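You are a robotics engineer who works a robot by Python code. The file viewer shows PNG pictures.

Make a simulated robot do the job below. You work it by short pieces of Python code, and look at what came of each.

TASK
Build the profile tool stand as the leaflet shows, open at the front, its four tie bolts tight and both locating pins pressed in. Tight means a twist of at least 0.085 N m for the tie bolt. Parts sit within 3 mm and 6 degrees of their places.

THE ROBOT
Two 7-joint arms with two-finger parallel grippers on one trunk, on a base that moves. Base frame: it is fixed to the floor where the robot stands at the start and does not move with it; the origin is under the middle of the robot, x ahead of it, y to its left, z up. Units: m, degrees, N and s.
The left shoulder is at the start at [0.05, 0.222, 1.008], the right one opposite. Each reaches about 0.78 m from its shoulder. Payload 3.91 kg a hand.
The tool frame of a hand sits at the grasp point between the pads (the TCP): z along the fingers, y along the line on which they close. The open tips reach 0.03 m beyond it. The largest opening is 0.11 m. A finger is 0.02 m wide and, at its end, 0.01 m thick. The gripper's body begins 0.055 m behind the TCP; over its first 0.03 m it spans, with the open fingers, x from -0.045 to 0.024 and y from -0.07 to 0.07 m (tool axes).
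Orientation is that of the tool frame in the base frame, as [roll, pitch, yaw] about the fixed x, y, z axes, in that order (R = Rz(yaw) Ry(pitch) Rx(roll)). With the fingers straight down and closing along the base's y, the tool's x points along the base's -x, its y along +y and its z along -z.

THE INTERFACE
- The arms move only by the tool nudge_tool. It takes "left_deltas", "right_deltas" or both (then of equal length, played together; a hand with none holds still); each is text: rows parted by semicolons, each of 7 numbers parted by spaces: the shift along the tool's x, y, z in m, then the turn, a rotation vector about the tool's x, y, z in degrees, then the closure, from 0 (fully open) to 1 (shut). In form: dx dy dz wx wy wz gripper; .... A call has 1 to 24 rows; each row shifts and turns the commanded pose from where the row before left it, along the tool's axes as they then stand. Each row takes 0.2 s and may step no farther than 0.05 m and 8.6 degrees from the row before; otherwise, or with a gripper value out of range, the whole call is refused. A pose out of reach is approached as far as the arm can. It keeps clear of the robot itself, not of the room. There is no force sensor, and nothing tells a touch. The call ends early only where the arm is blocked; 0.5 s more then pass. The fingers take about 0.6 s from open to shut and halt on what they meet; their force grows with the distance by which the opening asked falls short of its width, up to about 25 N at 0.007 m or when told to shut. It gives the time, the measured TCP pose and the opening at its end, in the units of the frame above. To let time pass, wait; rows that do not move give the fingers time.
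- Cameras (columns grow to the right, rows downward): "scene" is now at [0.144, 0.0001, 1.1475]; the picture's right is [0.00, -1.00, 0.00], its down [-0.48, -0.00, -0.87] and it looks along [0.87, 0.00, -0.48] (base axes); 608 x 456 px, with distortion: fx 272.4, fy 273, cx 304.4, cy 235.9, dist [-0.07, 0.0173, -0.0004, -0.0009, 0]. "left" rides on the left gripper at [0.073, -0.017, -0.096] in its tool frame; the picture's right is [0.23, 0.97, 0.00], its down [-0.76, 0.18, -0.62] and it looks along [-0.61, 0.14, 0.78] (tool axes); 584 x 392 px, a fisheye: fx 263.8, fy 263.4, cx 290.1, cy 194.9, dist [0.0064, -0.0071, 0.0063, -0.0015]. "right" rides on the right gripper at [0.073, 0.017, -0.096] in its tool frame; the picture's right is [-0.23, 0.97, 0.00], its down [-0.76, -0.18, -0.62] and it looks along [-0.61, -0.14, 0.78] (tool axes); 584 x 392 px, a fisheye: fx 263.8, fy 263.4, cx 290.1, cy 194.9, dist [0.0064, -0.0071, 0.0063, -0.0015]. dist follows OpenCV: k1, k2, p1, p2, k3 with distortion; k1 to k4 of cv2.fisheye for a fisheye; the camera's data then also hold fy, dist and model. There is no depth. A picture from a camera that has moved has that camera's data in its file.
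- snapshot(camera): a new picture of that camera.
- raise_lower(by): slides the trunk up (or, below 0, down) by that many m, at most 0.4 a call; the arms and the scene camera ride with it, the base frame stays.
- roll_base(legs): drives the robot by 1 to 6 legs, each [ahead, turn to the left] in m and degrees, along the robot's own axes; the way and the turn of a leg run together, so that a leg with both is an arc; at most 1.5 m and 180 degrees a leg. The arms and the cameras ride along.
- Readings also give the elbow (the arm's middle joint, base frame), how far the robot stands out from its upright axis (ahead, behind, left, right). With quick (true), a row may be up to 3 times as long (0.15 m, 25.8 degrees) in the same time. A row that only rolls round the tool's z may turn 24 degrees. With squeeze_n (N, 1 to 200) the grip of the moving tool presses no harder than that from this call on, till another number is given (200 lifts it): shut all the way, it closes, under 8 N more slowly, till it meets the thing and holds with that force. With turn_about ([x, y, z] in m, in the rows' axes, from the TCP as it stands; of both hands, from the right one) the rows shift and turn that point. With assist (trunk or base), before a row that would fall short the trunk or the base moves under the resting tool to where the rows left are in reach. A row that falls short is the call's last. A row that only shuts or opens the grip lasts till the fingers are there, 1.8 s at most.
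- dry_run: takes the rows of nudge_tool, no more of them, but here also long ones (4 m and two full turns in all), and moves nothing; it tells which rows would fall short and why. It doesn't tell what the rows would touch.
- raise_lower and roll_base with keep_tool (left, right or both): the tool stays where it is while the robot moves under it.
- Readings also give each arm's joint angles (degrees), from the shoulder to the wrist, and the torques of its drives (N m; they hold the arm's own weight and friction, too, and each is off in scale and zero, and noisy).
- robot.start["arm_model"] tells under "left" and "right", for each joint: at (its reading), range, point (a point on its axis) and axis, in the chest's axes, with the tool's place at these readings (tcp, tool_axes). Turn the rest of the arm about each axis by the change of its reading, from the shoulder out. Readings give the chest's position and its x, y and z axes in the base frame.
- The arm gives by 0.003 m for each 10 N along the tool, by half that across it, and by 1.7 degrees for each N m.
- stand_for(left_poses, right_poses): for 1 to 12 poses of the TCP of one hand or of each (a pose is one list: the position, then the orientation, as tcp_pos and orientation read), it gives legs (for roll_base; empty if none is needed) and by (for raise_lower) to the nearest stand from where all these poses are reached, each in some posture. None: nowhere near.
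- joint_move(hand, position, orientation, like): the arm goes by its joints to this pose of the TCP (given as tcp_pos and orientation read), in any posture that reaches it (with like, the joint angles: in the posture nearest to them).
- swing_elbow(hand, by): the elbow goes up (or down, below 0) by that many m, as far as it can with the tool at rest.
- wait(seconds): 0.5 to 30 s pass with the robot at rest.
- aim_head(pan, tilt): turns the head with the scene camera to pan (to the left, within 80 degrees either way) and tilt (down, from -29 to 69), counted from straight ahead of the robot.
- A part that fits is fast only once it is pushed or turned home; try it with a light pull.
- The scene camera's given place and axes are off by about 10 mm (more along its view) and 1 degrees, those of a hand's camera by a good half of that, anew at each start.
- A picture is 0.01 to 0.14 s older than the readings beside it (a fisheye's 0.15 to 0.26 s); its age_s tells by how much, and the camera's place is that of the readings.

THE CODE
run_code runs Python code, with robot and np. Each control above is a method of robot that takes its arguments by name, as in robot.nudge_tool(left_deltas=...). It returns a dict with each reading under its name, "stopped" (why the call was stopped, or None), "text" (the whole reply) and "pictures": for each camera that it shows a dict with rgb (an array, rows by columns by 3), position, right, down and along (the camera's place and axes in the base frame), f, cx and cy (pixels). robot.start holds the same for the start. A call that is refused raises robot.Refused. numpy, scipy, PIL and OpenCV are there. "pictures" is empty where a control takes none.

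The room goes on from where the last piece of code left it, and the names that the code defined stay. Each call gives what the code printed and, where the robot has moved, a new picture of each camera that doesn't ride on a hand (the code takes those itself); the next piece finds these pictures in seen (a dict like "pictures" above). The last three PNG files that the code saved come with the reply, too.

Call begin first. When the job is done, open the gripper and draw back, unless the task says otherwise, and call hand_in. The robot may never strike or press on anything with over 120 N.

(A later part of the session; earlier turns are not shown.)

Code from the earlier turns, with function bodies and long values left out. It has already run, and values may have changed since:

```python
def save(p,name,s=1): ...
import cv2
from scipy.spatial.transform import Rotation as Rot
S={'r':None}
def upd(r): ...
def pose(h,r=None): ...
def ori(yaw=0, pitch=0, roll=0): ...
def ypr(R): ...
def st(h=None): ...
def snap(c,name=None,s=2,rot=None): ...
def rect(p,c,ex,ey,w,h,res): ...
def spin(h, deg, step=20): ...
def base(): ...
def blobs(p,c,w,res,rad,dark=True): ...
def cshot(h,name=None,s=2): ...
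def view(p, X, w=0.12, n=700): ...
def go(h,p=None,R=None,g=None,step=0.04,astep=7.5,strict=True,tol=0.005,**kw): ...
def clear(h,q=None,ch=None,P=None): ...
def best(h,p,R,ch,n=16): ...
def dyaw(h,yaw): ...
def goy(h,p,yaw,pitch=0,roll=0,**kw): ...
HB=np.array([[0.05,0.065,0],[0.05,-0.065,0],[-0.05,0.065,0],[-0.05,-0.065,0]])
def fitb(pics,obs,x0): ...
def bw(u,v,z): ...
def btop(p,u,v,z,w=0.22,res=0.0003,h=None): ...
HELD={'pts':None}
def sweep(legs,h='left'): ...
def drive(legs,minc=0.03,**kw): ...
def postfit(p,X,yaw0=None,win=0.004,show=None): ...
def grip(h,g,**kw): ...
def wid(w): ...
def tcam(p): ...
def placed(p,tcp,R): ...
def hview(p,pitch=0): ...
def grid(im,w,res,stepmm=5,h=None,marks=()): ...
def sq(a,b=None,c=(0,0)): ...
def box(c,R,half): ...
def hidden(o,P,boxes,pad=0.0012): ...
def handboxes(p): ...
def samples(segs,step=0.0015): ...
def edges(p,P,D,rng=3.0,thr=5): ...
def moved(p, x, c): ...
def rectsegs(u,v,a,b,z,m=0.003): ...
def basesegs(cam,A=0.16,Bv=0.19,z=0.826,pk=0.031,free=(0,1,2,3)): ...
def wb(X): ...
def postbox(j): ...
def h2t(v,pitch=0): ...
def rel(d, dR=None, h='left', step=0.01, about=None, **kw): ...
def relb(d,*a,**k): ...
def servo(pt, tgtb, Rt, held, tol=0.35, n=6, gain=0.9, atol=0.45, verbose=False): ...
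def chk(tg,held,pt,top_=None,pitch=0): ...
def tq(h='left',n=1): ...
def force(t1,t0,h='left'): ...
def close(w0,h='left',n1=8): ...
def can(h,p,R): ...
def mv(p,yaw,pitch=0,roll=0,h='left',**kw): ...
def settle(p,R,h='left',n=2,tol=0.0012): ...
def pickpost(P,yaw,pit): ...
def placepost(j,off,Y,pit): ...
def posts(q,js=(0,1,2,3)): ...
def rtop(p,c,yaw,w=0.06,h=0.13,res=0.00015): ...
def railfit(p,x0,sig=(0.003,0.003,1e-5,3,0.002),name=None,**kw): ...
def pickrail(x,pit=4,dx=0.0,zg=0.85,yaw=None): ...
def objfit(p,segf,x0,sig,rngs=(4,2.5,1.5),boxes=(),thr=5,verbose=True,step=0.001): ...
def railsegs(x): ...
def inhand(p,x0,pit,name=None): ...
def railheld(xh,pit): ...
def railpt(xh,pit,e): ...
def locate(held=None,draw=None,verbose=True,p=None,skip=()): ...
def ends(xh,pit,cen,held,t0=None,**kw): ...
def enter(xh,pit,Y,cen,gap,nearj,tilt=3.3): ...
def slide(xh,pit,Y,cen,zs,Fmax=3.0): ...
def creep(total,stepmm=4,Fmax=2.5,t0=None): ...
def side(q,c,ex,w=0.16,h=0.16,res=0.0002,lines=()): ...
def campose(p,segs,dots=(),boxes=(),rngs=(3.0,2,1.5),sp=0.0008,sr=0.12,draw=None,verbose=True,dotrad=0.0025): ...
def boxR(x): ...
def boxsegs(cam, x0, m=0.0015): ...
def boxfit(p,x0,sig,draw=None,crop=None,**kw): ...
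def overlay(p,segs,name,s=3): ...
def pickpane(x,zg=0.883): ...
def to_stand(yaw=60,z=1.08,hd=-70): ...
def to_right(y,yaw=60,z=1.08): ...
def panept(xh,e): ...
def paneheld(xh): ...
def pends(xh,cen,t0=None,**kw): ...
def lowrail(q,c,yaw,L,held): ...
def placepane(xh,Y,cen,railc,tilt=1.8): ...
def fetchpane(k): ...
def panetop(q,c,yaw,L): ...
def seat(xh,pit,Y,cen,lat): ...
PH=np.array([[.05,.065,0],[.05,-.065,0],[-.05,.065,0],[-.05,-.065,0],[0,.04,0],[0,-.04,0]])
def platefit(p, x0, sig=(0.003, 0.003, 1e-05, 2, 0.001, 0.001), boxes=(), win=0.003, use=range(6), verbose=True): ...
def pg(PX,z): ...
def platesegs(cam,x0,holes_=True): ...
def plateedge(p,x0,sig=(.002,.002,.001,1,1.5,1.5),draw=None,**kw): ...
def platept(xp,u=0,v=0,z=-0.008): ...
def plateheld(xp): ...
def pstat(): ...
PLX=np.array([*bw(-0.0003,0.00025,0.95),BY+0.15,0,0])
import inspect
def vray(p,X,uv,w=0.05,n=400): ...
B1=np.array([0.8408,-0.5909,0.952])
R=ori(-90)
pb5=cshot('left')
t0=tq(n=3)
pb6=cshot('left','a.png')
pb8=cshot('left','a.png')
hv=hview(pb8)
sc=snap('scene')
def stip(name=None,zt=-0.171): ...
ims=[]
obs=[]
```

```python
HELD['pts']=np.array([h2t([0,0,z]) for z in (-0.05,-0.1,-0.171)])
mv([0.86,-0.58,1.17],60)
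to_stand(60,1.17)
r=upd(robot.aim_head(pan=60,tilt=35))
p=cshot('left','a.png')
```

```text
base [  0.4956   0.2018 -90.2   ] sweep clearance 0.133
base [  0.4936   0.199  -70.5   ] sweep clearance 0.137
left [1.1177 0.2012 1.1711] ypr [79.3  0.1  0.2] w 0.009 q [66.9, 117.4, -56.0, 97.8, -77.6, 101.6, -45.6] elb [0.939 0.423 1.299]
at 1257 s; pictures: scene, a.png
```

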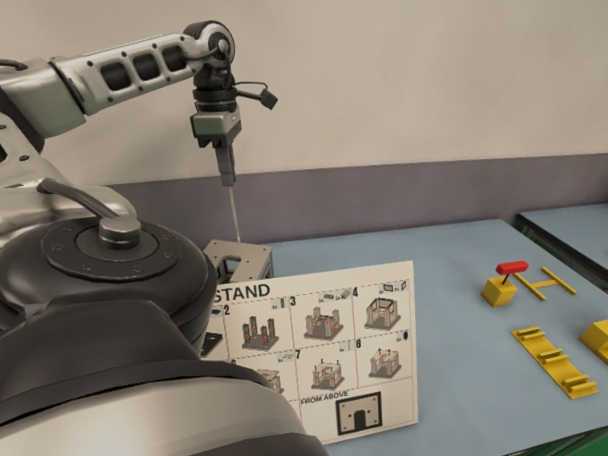

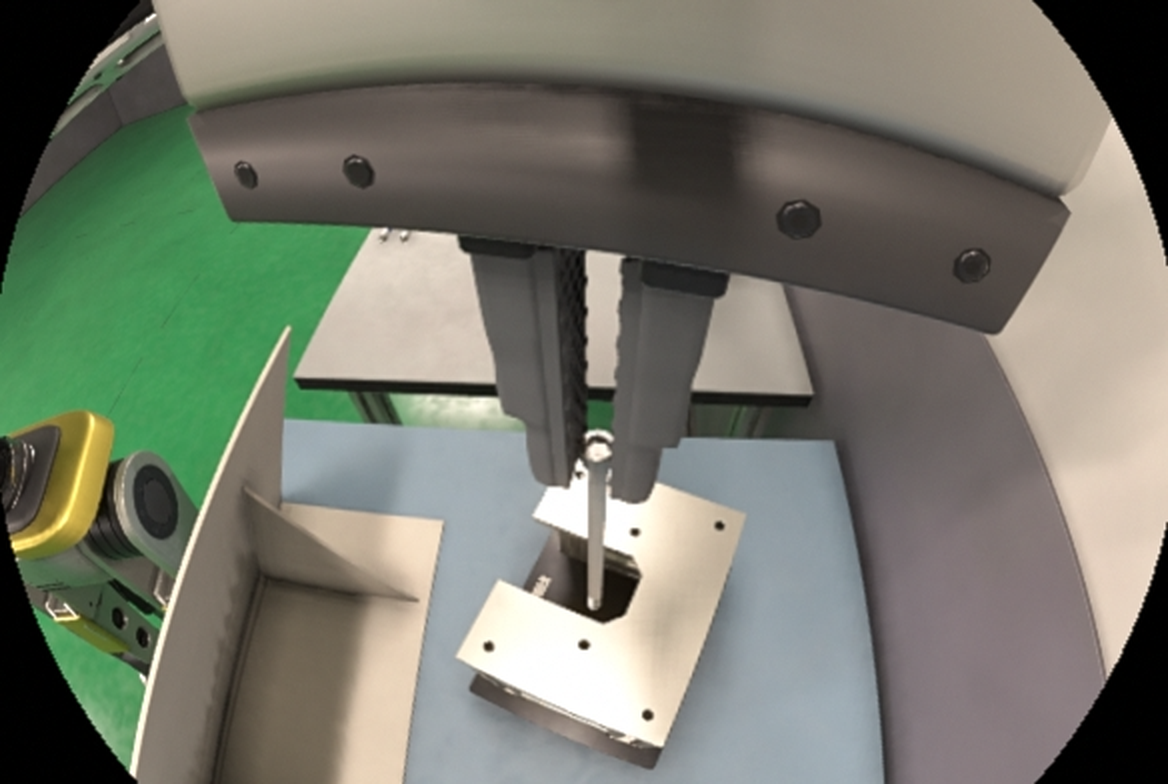

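```python
sc=snap('scene')
save(sc['rgb'][255:445,210:430].copy(),'a.png',5)
print(PLX, PH, HB)
x=platefit(p,PLX); print(x, x-np.array(PLX))
x2=plateedge(p,PLX,draw='b.png'); print(x2, x2-np.array(PLX))
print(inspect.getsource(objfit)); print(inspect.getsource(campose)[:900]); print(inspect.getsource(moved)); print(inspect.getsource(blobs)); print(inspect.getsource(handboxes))
```

```text
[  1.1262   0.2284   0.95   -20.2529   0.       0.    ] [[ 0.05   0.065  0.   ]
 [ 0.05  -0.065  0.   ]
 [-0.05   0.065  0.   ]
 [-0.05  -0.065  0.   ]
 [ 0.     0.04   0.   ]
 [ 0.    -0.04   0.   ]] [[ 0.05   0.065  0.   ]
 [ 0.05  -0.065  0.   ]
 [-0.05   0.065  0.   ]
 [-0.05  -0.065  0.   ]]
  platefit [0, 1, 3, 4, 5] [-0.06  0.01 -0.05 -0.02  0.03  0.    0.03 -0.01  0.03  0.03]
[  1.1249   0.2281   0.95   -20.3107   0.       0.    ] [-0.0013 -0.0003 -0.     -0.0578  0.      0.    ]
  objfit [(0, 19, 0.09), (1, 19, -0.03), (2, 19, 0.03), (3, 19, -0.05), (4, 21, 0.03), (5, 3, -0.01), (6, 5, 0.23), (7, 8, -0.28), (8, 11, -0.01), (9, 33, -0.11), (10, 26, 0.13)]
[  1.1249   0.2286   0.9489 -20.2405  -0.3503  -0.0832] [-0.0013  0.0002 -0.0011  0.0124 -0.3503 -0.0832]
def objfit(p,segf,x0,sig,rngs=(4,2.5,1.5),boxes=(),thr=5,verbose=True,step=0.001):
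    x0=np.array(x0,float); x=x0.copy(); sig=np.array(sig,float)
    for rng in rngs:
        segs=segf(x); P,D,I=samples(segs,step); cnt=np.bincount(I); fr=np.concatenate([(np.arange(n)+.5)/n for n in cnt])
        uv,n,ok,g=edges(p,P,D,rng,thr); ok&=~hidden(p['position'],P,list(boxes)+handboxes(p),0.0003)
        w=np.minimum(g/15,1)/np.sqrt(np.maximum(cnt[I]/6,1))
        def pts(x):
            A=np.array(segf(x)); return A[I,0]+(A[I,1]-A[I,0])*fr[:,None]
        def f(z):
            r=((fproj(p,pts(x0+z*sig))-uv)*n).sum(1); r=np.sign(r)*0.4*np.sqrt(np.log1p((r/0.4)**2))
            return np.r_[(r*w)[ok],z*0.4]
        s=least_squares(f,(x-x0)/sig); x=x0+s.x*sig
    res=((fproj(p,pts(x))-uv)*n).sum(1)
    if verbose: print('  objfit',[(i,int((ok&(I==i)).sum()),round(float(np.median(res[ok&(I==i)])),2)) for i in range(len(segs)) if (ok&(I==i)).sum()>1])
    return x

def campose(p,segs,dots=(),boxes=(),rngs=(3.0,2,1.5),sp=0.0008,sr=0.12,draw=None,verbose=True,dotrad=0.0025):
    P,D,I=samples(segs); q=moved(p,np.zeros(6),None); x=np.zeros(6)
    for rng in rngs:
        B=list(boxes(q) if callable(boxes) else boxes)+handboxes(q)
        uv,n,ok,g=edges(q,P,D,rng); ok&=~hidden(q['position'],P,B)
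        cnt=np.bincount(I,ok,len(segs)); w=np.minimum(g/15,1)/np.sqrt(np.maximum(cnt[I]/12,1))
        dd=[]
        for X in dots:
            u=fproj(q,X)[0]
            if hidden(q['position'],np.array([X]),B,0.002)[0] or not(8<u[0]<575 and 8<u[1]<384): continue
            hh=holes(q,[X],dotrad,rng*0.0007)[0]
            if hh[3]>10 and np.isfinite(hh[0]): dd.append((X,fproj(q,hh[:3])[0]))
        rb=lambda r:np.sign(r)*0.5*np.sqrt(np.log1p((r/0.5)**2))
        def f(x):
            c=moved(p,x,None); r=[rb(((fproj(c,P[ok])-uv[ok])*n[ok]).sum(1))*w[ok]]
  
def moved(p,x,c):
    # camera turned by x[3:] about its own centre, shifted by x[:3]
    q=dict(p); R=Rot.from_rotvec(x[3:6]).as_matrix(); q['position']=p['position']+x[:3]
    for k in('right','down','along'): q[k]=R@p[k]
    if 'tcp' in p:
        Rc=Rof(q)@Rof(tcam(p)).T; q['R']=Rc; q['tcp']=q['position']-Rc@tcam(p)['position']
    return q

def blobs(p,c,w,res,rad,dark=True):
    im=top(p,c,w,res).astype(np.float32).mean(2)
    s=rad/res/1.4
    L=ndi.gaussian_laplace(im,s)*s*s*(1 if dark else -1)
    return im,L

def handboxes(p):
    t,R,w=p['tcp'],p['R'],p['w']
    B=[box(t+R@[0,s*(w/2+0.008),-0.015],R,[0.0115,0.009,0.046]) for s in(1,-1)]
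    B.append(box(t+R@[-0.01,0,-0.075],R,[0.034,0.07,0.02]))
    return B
at 1257 s; pictures: a.png, b.png
```

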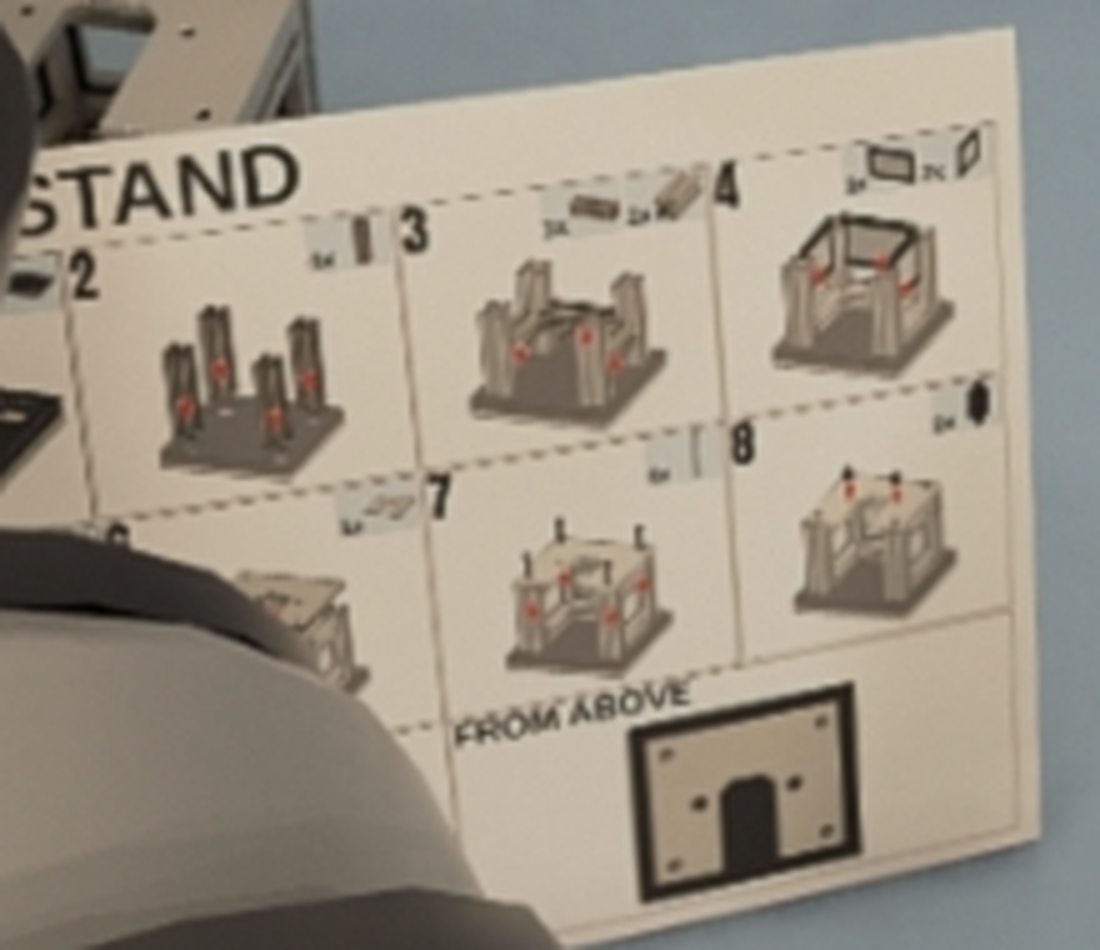

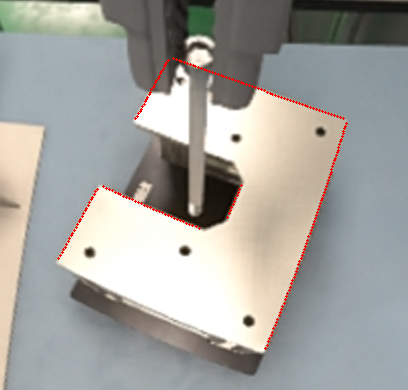

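```python
TIP=np.array([0.0004,-0.0003,-0.171])
def circ(c,r,R=np.eye(3),n=40):
    a=np.linspace(0,2*np.pi,n); return np.array(c)+(np.c_[r*np.cos(a),r*np.sin(a),0*a])@R.T
def vdraw(p,X,w,n,curves=(),col=((255,0,0),(0,255,0),(0,128,255),(255,0,255))):
    im=view(p,X,w,n).copy(); n=im.shape[0]
    d=np.array(X)-p['position']; D=np.linalg.norm(d); d=d/D
    up=np.array([0,0,1.]) if abs(d[2])<0.95 else np.array([1.,0,0])
    ex=np.cross(d,up); ex/=np.linalg.norm(ex); ey=np.cross(d,ex)
    for k,C in enumerate(curves):
        V=np.array(C)-p['position']; V=V*(D/(V@d))[:,None]
        uv=np.c_[V@ex,V@ey]/w*n+n/2-.5
        for u in uv: cv2.circle(im,tuple(np.round(u*16).astype(int)),12,col[k%4],-1,cv2.LINE_AA,4)
    return im
def plook(x0=None,boxes=(),verbose=True,p=None):
    p=p or cshot('left'); x=platefit(p,PLX if x0 is None else x0,boxes=boxes,verbose=verbose); return p,x
def holeW(x,j): return PH[j]@boxR(x).T+x[:3]
def boltbox(p,tip=None):
    tip=TIP if tip is None else tip
    return [box(p['tcp']+p['R']@h2t([0,0,(tip[2]-0.02)/2]),p['R'],[0.003,0.003,(-0.02-tip[2])/2])]
PLX=np.array([1.1249,0.2282,0.95,-20.28,0,0])
YAW=69.6; R=ori(YAW); j=0
tgt=holeW(PLX,j)+[0,0,0.012]-R@h2t(TIP); mv([tgt[0],tgt[1],1.16],YAW); go('left',tgt,R,step=0.01); settle(tgt,R); st('left')
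p=cshot('left','a.png'); p,x=plook(boxes=boltbox(p),p=p); tipW=p['tcp']+p['R']@h2t(TIP)
print(x,'tip-hole mm',np.round((tipW-holeW(x,j))*1000,2))
save(vdraw(p,tipW,0.05,900,[circ(tipW,0.0025),circ(holeW(x,j),0.0033)]),'b.png')
```

```text
left [1.1937 0.2723 1.133 ] ypr [69.4 -0.1  0.4] w 0.009 q [66.7, 115.9, -65.1, 77.2, -80.9, 96.1, -76.4] elb [0.947 0.416 1.289]
  platefit [2, 4] [ 0.14  0.17 -0.12 -0.15]
[  1.1263   0.2287   0.95   -20.3444  -0.      -0.    ] tip-hole mm [-2.89  0.44 12.1 ]
at 1262 s; pictures: scene, a.png, b.png
```

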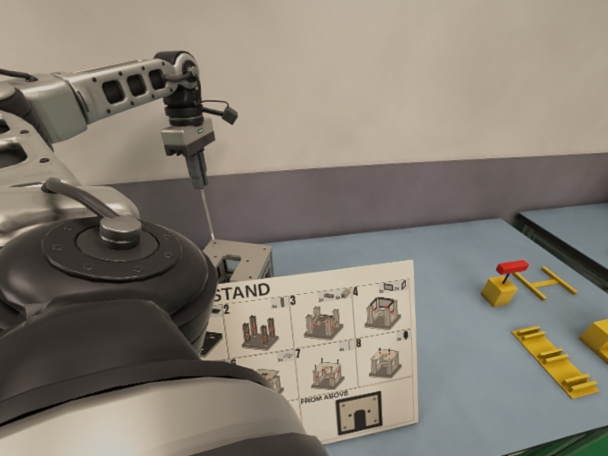

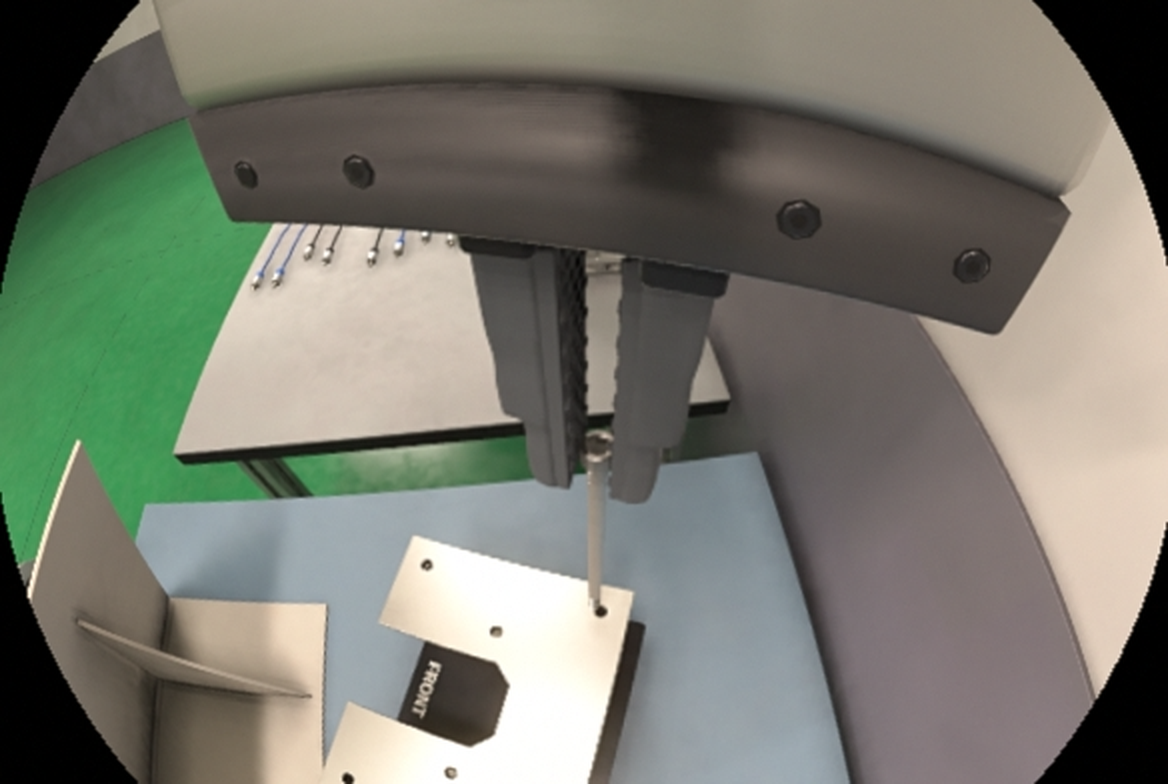

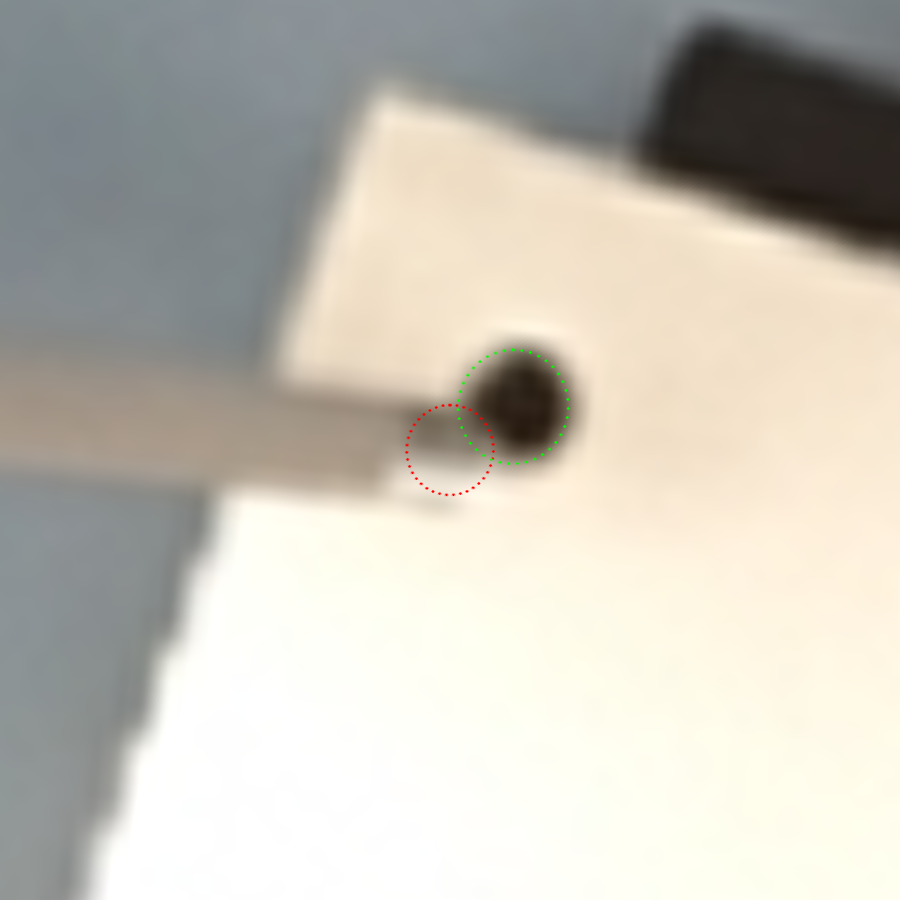

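```python
FREE=set(range(6))
def plocate(boxes=lambda q:[],verbose=False,p=None,draw=None):
    p=p or cshot('left')
    return campose(p,platesegs(p['position'],PLX)(PLX),[holeW(PLX,j) for j in FREE],boxes,verbose=verbose,draw=draw,dotrad=0.0032,sp=0.001)
def pservo(pt,tgt,Rt,boxes=lambda q:[],tol=0.35,n=6,gain=0.85,atol=0.45,ztol=1.0,verbose=False):
    for i in range(n+1):
        q=plocate(boxes,verbose); e=(q['tcp']+q['R']@pt-tgt)*1000
        dR=Rt@q['R'].T; ang=np.degrees(Rot.from_matrix(dR).as_rotvec())
        print('  err',np.round(e,2),'ang',np.round(ang,2))
        if (np.abs(e[:2]).max()<tol and abs(e[2])<ztol and np.abs(ang).max()<atol) or i==n: break
        rel(-e*gain/1000,dR if np.abs(ang).max()>atol*0.7 else None,about=pt)
    return q,e
q,e=pservo(h2t(TIP),holeW(PLX,0)+[0,0,0.004],R,boltbox,verbose=True)
tipW=q['tcp']+q['R']@h2t(TIP)
save(vdraw(q,tipW,0.04,800,[circ(tipW,0.0025),circ(holeW(PLX,j),0.0033)]),'b.png'); st('left')
```

```text
campose n 153 dots 2 med px 0.12 dx [-0.83 -0.54  1.62] dr [-0.03  0.1   0.03]
  err [-3.    0.31  9.58] ang [ 0.02 -0.48  0.2 ]
campose n 212 dots 2 med px 0.13 dx [-0.9   0.11  0.47] dr [ 0.    0.09 -0.01]
  err [-0.78  1.33  1.03] ang [-0.47  0.19  0.22]
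campose n 151 dots 2 med px 0.10 dx [-0.75  0.47  0.67] dr [ 0.04  0.07 -0.03]
  err [ 0.38 -0.84  1.55] ang [ 0.39  0.13 -0.08]
campose n 152 dots 2 med px 0.11 dx [-1.18  0.29  0.6 ] dr [ 0.    0.11 -0.02]
  err [-1.01  1.11 -0.44] ang [-0.22 -0.37 -0.16]
campose n 150 dots 2 med px 0.12 dx [-1.57  0.13  1.32] dr [ 0.01  0.14 -0.02]
  err [0.56 0.69 0.39] ang [-0.15  0.14 -0.1 ]
campose n 149 dots 2 med px 0.09 dx [-0.7  -0.04  1.32] dr [ 0.    0.09 -0.03]
  err [ 0.36 -0.51  0.38] ang [-0.18  0.15 -0.07]
campose n 149 dots 2 med px 0.10 dx [-1.28  0.4   0.79] dr [ 0.02  0.1  -0.02]
  err [-0.63 -0.37 -0.83] ang [-0.15  0.17 -0.11]
left [1.194  0.2706 1.122 ] ypr [69.7  0.2 -0.2] w 0.009 q [66.9, 116.2, -67.2, 78.1, -80.8, 93.6, -75.7] elb [0.944 0.418 1.29 ]
at 1269 s; pictures: scene, b.png
```

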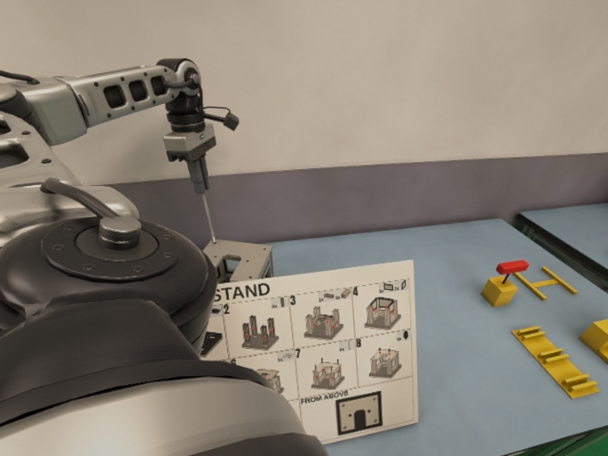

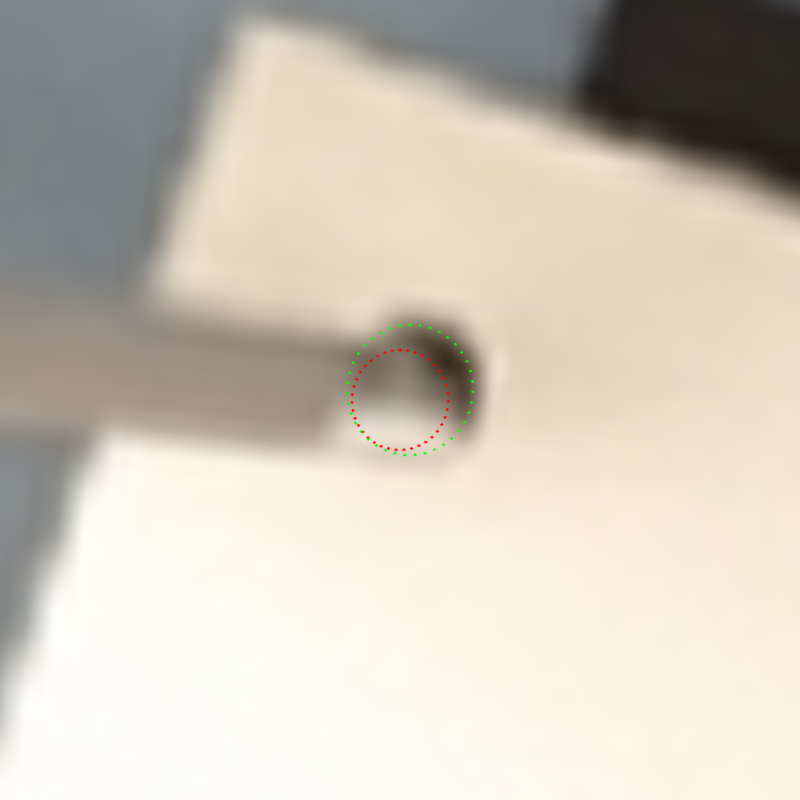

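```python
t0=tq(n=4)
def down(mm,lat=(0,0),n=2,look=True,hole=None):
    rel([lat[0]/1000,lat[1]/1000,-mm/1000],step=0.003)
    F=force(tq(n=n),t0); q=plocate(boltbox); e=(q['tcp']+q['R']@h2t(TIP)-holeW(PLX,j))*1000; e2=(q['tcp']+q['R']@h2t([TIP[0],TIP[1],-0.024])-holeW(PLX,j))*1000
    print('F',np.round(F,1),'tip',np.round(e,2),'head',np.round(e2[:2],2)); return F,e,q
F,e,q=down(2,(0.4,0.2))
for i in range(4):
    F,e,q=down(2)
    if F[2]>2.5: break
tipW=q['tcp']+q['R']@h2t(TIP)
save(vdraw(q,tipW,0.04,800,[circ(tipW,0.0025),circ(holeW(PLX,j),0.0033)]),'b.png'); st('left')
```

```text
F [-0.  -0.  -0.9] tip [-0.39  0.92  1.82] head [-0.69  0.69]
F [ 0.1 -0.3 -1. ] tip [-0.28  0.72  0.05] head [-0.57  0.45]
F [ 0.1 -0.2 -1.2] tip [-0.23  0.74 -2.28] head [-0.59  0.52]
F [ 0.1 -0.2 -0.6] tip [ 0.57 -0.26 -4.39] head [ 0.21 -0.61]
F [-0.2 -0.  -0.6] tip [ 0.67 -0.12 -6.29] head [ 0.38 -0.56]
left [1.1958 0.2695 1.1142] ypr [69.7  0.2 -0.2] w 0.009 q [67.0, 116.1, -69.0, 78.2, -80.6, 92.0, -75.9] elb [0.946 0.416 1.289]
at 1281 s; pictures: scene, b.png
```

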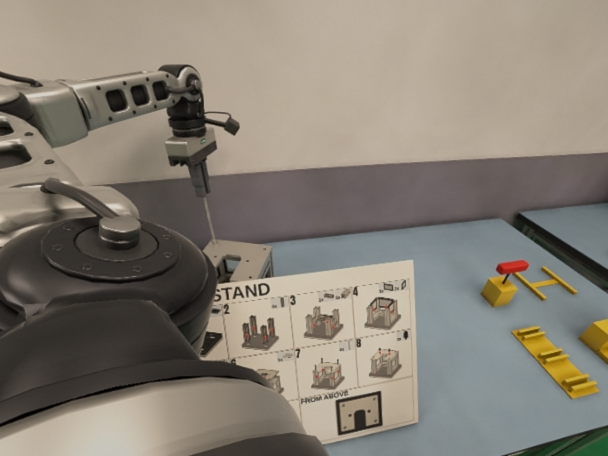

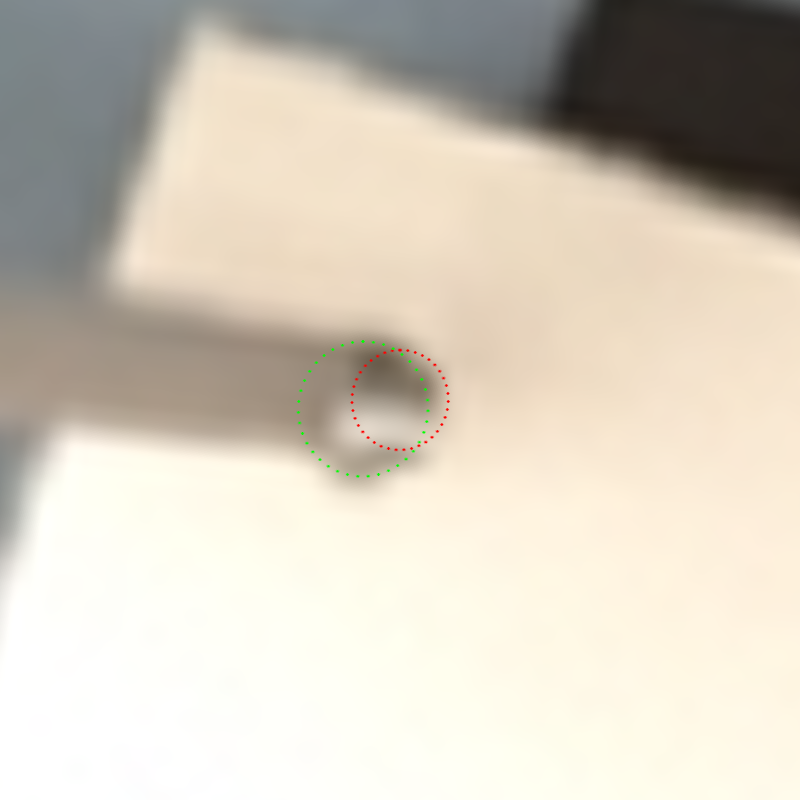

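```python
def headerr(q): return (q['tcp']+q['R']@h2t([TIP[0],TIP[1],-0.024])-holeW(PLX,j))*1000
for i in range(4):
    F,e,q=down(2.5)
    if F[2]>2.5: break
if F[2]<2.5:
    while e[2]>-125:
        t0=tq(n=2)
        F,e,q=down(min(12,e[2]+128),-0.7*headerr(q)[:2])
        if F[2]>3: break
save(q['rgb'][::-1,::-1].copy(),'a.png',2); st('left')
```

```text
F [-0.1  0.  -1.1] tip [ 0.59  0.07 -8.68] head [ 0.21 -0.41]
F [-0.  -0.1 -0.7] tip [  0.56   0.07 -12.02] head [ 0.38 -0.24]
F [-0.1 -0.2 -0.1] tip [  0.73   0.82 -14.25] head [0.3 0.5]
F [ 0.1 -0.3 -0.2] tip [  0.75   1.02 -17.35] head [0.38 0.73]
F [ 0.1  0.  -0.2] tip [  0.06   0.18 -29.36] head [-0.38 -0.14]
F [-0.4 -0.1 -0.3] tip [  0.28   0.41 -40.9 ] head [-0.28  0.06]
F [-0.2 -0.6  0.2] tip [  0.44   0.74 -52.53] head [0.03 0.42]
F [-0.1 -0.3 -0. ] tip [  0.43   0.53 -64.81] head [0.09 0.18]
F [-0.2 -0.2 -0.4] tip [  0.52  -0.31 -77.12] head [ 0.1  -0.75]
F [ 0.4 -0.1  0.4] tip [ -0.41   0.38 -89.36] head [-0.97  0.15]
F [-0.6 -0.4 -1.2] tip [   0.29    1.15 -101.7 ] head [-0.09  0.87]
F [ 0.2 -0.1 -0.2] tip [   0.45   -0.59 -113.21] head [-0.09 -0.77]
F [-0.1 -0.   0.4] tip [   1.33   -0.62 -125.75] head [ 0.69 -0.78]
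left [1.1962 0.2704 0.9941] ypr [69.7  0.2 -0.2] w 0.009 q [69.1, 112.4, -91.5, 78.3, -77.8, 71.3, -76.2] elb [0.959 0.408 1.271]
at 1323 s; pictures: scene, a.png
```

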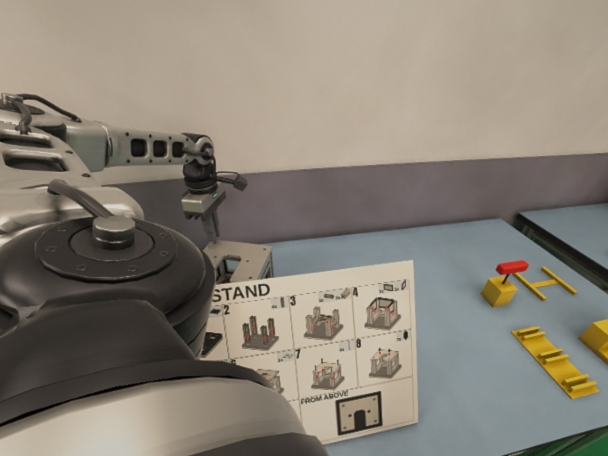

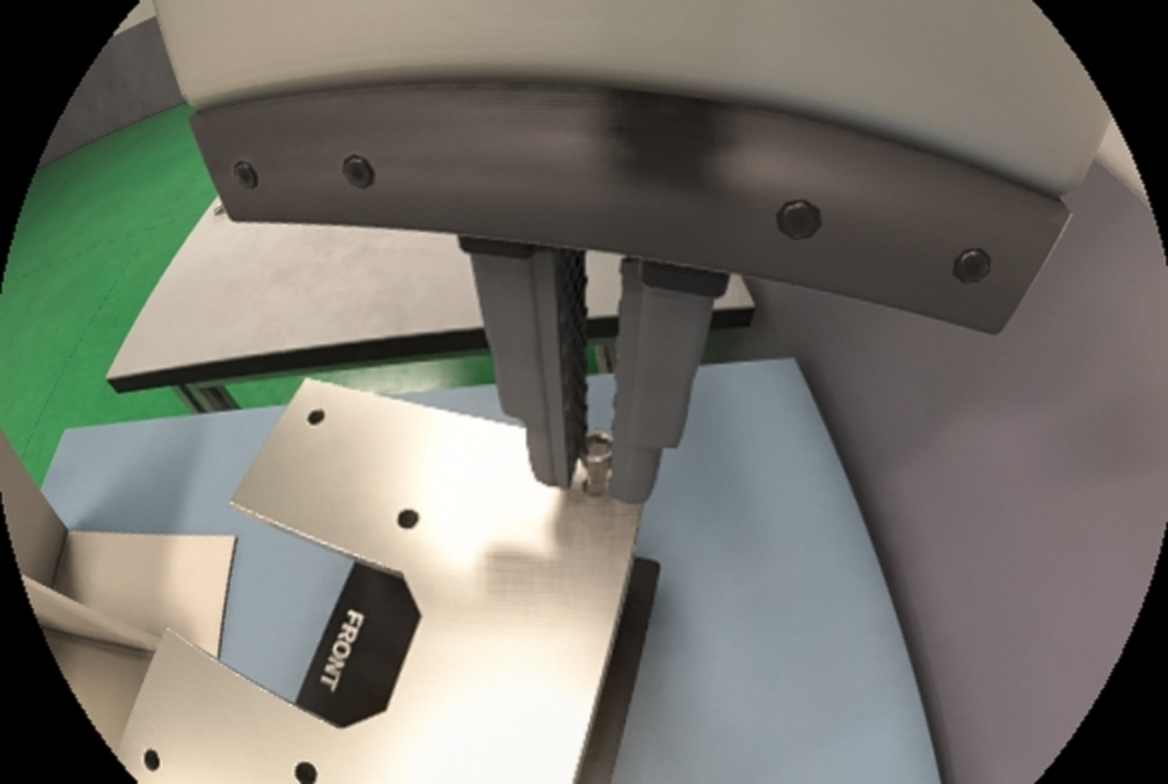

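```python
t0=tq(n=4)
F,e,q=down(4,-0.7*headerr(q)[:2])
while e[2]>-140 and F[2]<2.5:
    F,e,q=down(1.5,n=3)
save(q['rgb'][::-1,::-1].copy(),'a.png',2); st('left')
save(view(hview(q),[0,0,-0.026],0.05,800),'b.png')
```

```text
F [ 0.1 -0.4 -0.3] tip [   0.48    0.48 -129.59] head [-0.07  0.38]
F [-0.  -0.3  0.1] tip [   0.75    0.42 -130.5 ] head [-0.02  0.39]
F [ 0.2 -0.1  0.5] tip [   0.67    0.54 -132.35] head [0.01 0.47]
F [-0.  -0.3  0.5] tip [   0.73    0.47 -133.36] head [0.04 0.43]
F [ 0.3 -0.2  0.1] tip [   0.89    0.37 -134.31] head [0.08 0.41]
F [ 0.1 -0.4 -0.8] tip [   1.01    0.39 -135.92] head [0.09 0.44]
F [ 0.1 -2.7 -0.3] tip [   1.27    0.03 -137.94] head [0.46 0.39]
F [ 2.1 -1.7  0.1] tip [   1.59   -0.01 -139.51] head [0.44 0.19]
F [ 2.  -1.6  6.4] tip [   1.85   -0.14 -139.49] head [0.47 0.16]
left [1.1948 0.2706 0.981 ] ypr [69.7  0.2 -0.4] w 0.009 q [68.9, 111.8, -94.1, 78.0, -77.0, 68.3, -76.5] elb [0.959 0.405 1.27 ]
at 1348 s; pictures: scene, a.png, b.png
```

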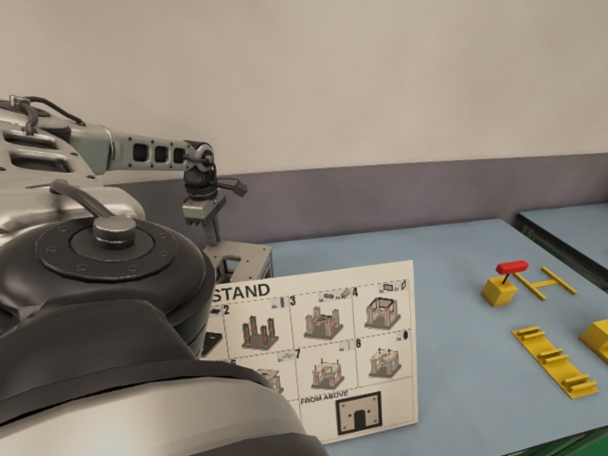

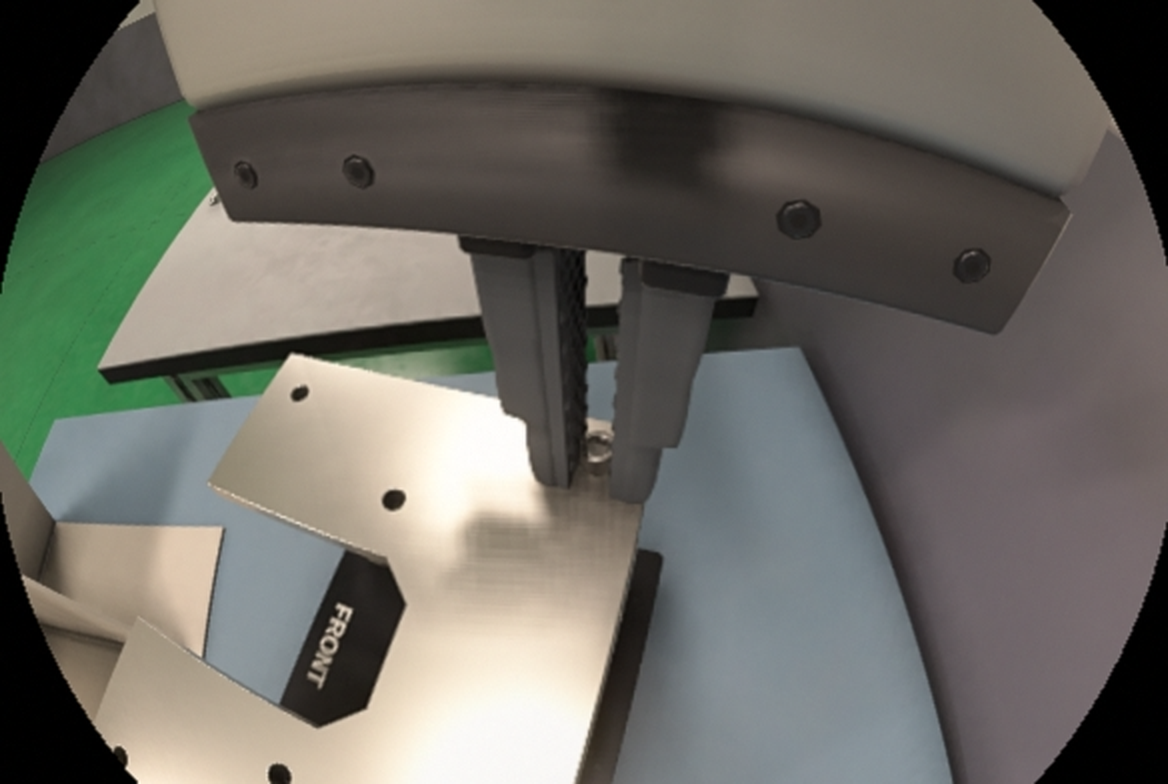

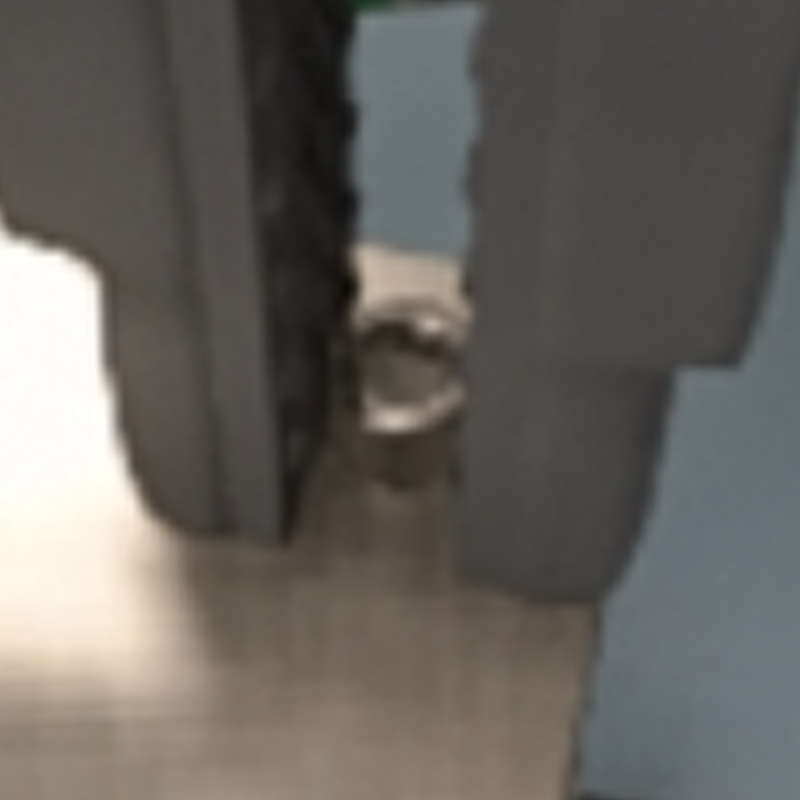

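```python
rel([0,0,0.0015],step=0.002); print(force(tq(n=3),t0))
grip('left',wid(0.02)); 
qa=plocate(lambda q:[]); FREE.discard(0)
rel([0,0,0.012],step=0.004)
qb=plocate()
H=holeW(PLX,0)
def headview(q,H,zs=(0.009,),w=0.04,n=600):
    return vdraw(q,H+[0,0,0.005],w,n,[circ(H+[0,0,z],0.00425) for z in zs]+[circ(H,0.0033)])
spin('left',90); qc=plocate(); st('left')
save(np.hstack([headview(q,H) for q in (qa,qb,qc)]),'b.png')
```

```text
[ 2.1813 -1.5766  1.4707]
left [1.1947 0.2709 0.9933] ypr [159.5  -0.2  -0.2] w 0.0202 q [64.4, 112.1, -90.4, 78.2, -75.2, 68.5, 13.2] elb [0.959 0.404 1.282]
at 1354 s; pictures: scene, b.png
```

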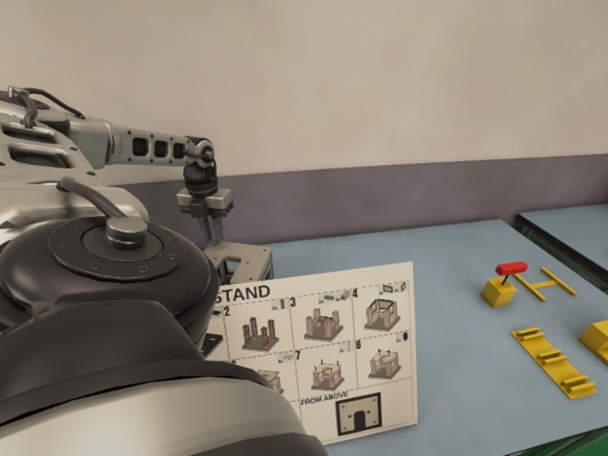

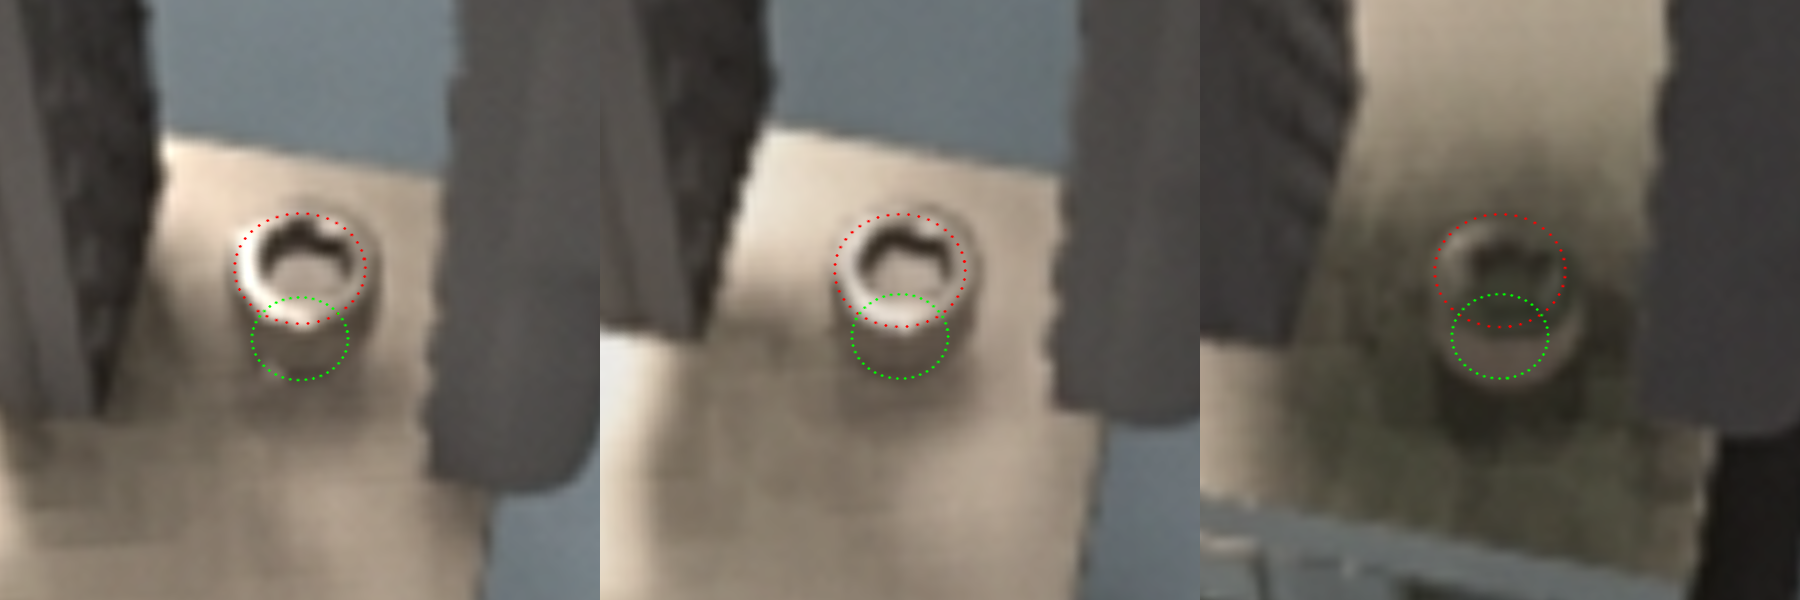

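```python
def q7(): return S['r']['left_joint angles'][6]
def spinlog(deg,n=6,k=3,step=14):
    out=[]
    for i in range(n):
        r=spin('left',deg/n,step); a=r['left_joint torques'][6]; b=[upd(robot.wait(seconds=0.5))['left_joint torques'][6] for _ in range(k)]
        out.append((q7(),a,np.mean(b),pose('left')[0]))
    for o in out: print('  q7 %.0f  first %.3f  later %.3f'%o[:3],np.round(o[3]*1000,1))
    return out
spin('left',165-q7()); st('left'); print(clear('left'))
o0=spinlog(-330); print(clear('left'))
o1=spinlog(330)
```

```text
left [1.1949 0.2713 0.9938] ypr [-48.5   0.2   0.4] w 0.0202 q [51.2, 112.8, -83.9, 78.5, -68.5, 64.0, 163.5] elb [0.961 0.391 1.303]
[0.1419 0.169  0.2268 0.206  0.1833]
  q7 108  first -0.060  later 0.057 [1195.1  271.1  993.1]
  q7 54  first 0.070  later 0.050 [1195.1  269.3  993.9]
  q7 0  first 0.150  later 0.027 [1194.9  270.4  992. ]
  q7 -55  first -0.100  later 0.013 [1194.9  270.8  993.7]
  q7 -110  first 0.080  later 0.033 [1195.2  271.1  992.2]
  q7 -164  first -0.020  later 0.023 [1195.2  270.8  992.1]
[0.1208 0.1468 0.2264 0.2297 0.1679]
  q7 -110  first 0.060  later 0.030 [1195.6  270.2  993.4]
  q7 -55  first -0.030  later -0.043 [1194.3  270.2  993.1]
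  q7 0  first 0.010  later 0.000 [1196.5  271.4  993. ]
  q7 54  first 0.070  later -0.023 [1196.5  270.5  991.6]
  q7 109  first -0.040  later -0.013 [1196.6  270.5  991.6]
  q7 163  first 0.010  later -0.003 [1195.4  270.2  994. ]
at 1388 s; pictures: scene
```

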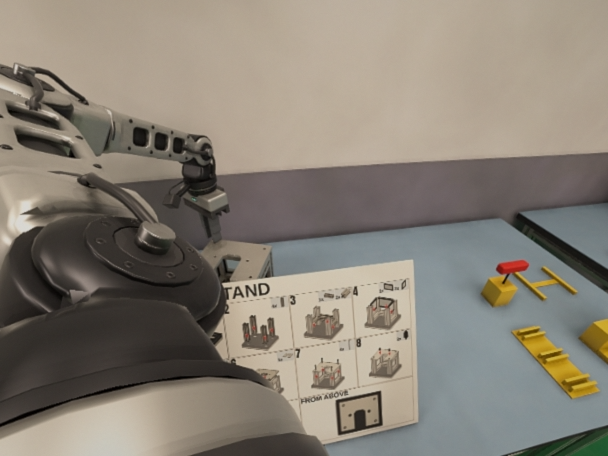

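```python
st('left')
def headbox(q): return [box(holeW(PLX,k)+[0,0,0.005],np.eye(3),[0.005,0.005,0.005]) for k in range(4) if k not in FREE]
Rs=ori(ypr(pose('left')[1])[0]); CEN=h2t([0,-0.0003,-0.026])
q,e=pservo(CEN,H+[0,0,0.010],Rs,headbox,verbose=True,tol=0.4,n=4)
rel([0,0,-(0.004+e[2]/1000)],step=0.003)
q=plocate(headbox); print(np.round((q['tcp']+q['R']@CEN-H)*1000,2), q['tcp'][2], pose('left')[0][2])
save(q['rgb'][::-1,::-1].copy(),'a.png',2); save(headview(q,H),'b.png')
```

```text
left [1.1954 0.2702 0.994 ] ypr [-48.7   0.5   0.3] w 0.0202 q [51.7, 112.9, -84.2, 78.5, -68.4, 64.1, 163.0] elb [0.963 0.394 1.299]
campose n 209 dots 4 med px 0.11 dx [-1.1   1.64  0.3 ] dr [ 0.08  0.24 -0.03]
  err [ 0.61 -0.25  8.02] ang [ 0.07  0.3  -0.02]
campose n 200 dots 4 med px 0.11 dx [-0.17  0.99  1.12] dr [0.09 0.2  0.02]
  err [ 0.12 -0.11  1.01] ang [0.08 0.32 0.01]
campose n 202 dots 4 med px 0.11 dx [-0.92  0.61  0.92] dr [0.04 0.19 0.02]
  err [-0.37  0.2  -0.43] ang [-0.02 -0.24 -0.  ]
[-0.45 -0.57  5.5 ] 0.9814985617642713 0.981
at 1392 s; pictures: scene, a.png, b.png
```

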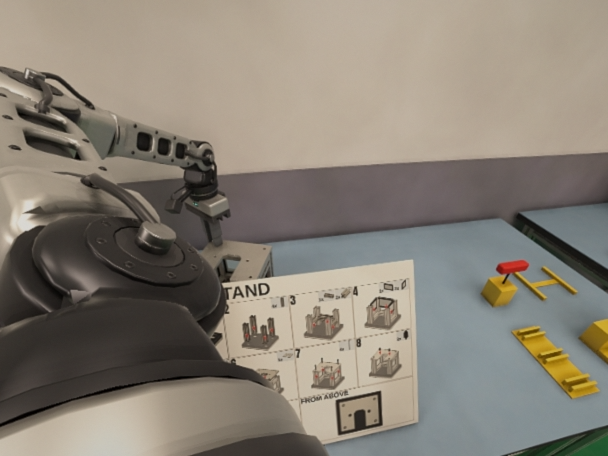

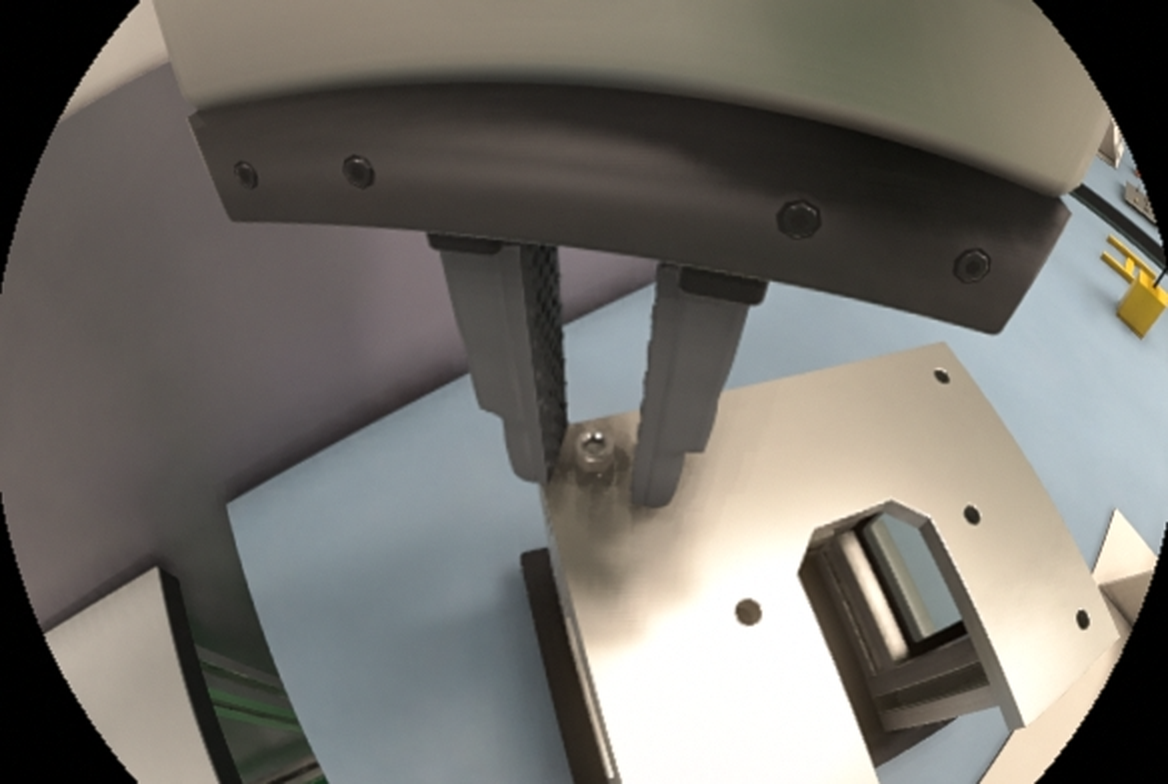

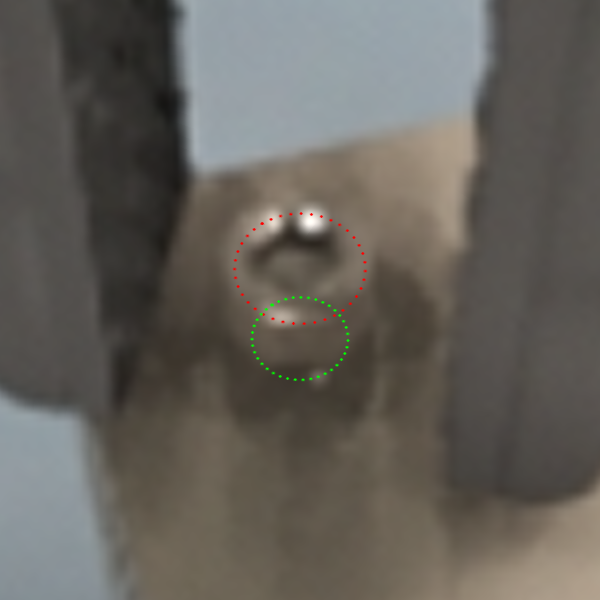

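```python
t0=tq(n=3)
print(close(0.016)); print(force(tq(n=3),t0))
ims=[view(hview(cshot('left')),[0,0,-0.024],0.024,300)]
for i in range(6):
    r=spin('left',-55,14); T_=tq(n=3); q=plocate(headbox)
    print('q7 %.0f tq %.3f %.3f'%(q7(),r['left_joint torques'][6],T_[6]),'w',S['r']['left_width'],'cen',np.round((q['tcp']+q['R']@CEN-H)*1000,2))
    ims.append(view(hview(q),[0,0,-0.024],0.024,300))
grip('left',wid(0.02)); q=plocate(headbox)
ims.append(view(hview(q),[0,0,-0.024],0.024,300))
save(np.vstack([np.hstack([i[:299,:299] for i in ims[:4]]),np.hstack([i[:299,:299] for i in ims[4:]])]),'a.png'); save(headview(q,H),'b.png'); st('left')
```

```text
(0.0089, 0.0092)
[2.331  2.0713 0.8966]
q7 108 tq -0.010 0.017 w 0.0091 cen [0.61 0.21 5.52]
q7 55 tq -0.060 0.010 w 0.0091 cen [ 1.92 -0.58  4.71]
q7 -1 tq 0.010 0.007 w 0.0091 cen [ 0.51 -0.16  4.21]
q7 -56 tq 0.030 0.030 w 0.0091 cen [0.2  0.13 4.31]
q7 -110 tq 0.070 -0.020 w 0.0091 cen [ 0.46 -0.33  4.98]
q7 -165 tq -0.020 0.000 w 0.0091 cen [ 0.32 -0.08  4.89]
left [1.195  0.2721 0.9818] ypr [-18.7   0.3  -0.3] w 0.0201 q [72.3, 112.3, -95.0, 78.2, -78.4, 70.3, -164.7] elb [0.957 0.409 1.261]
at 1418 s; pictures: scene, a.png, b.png
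```

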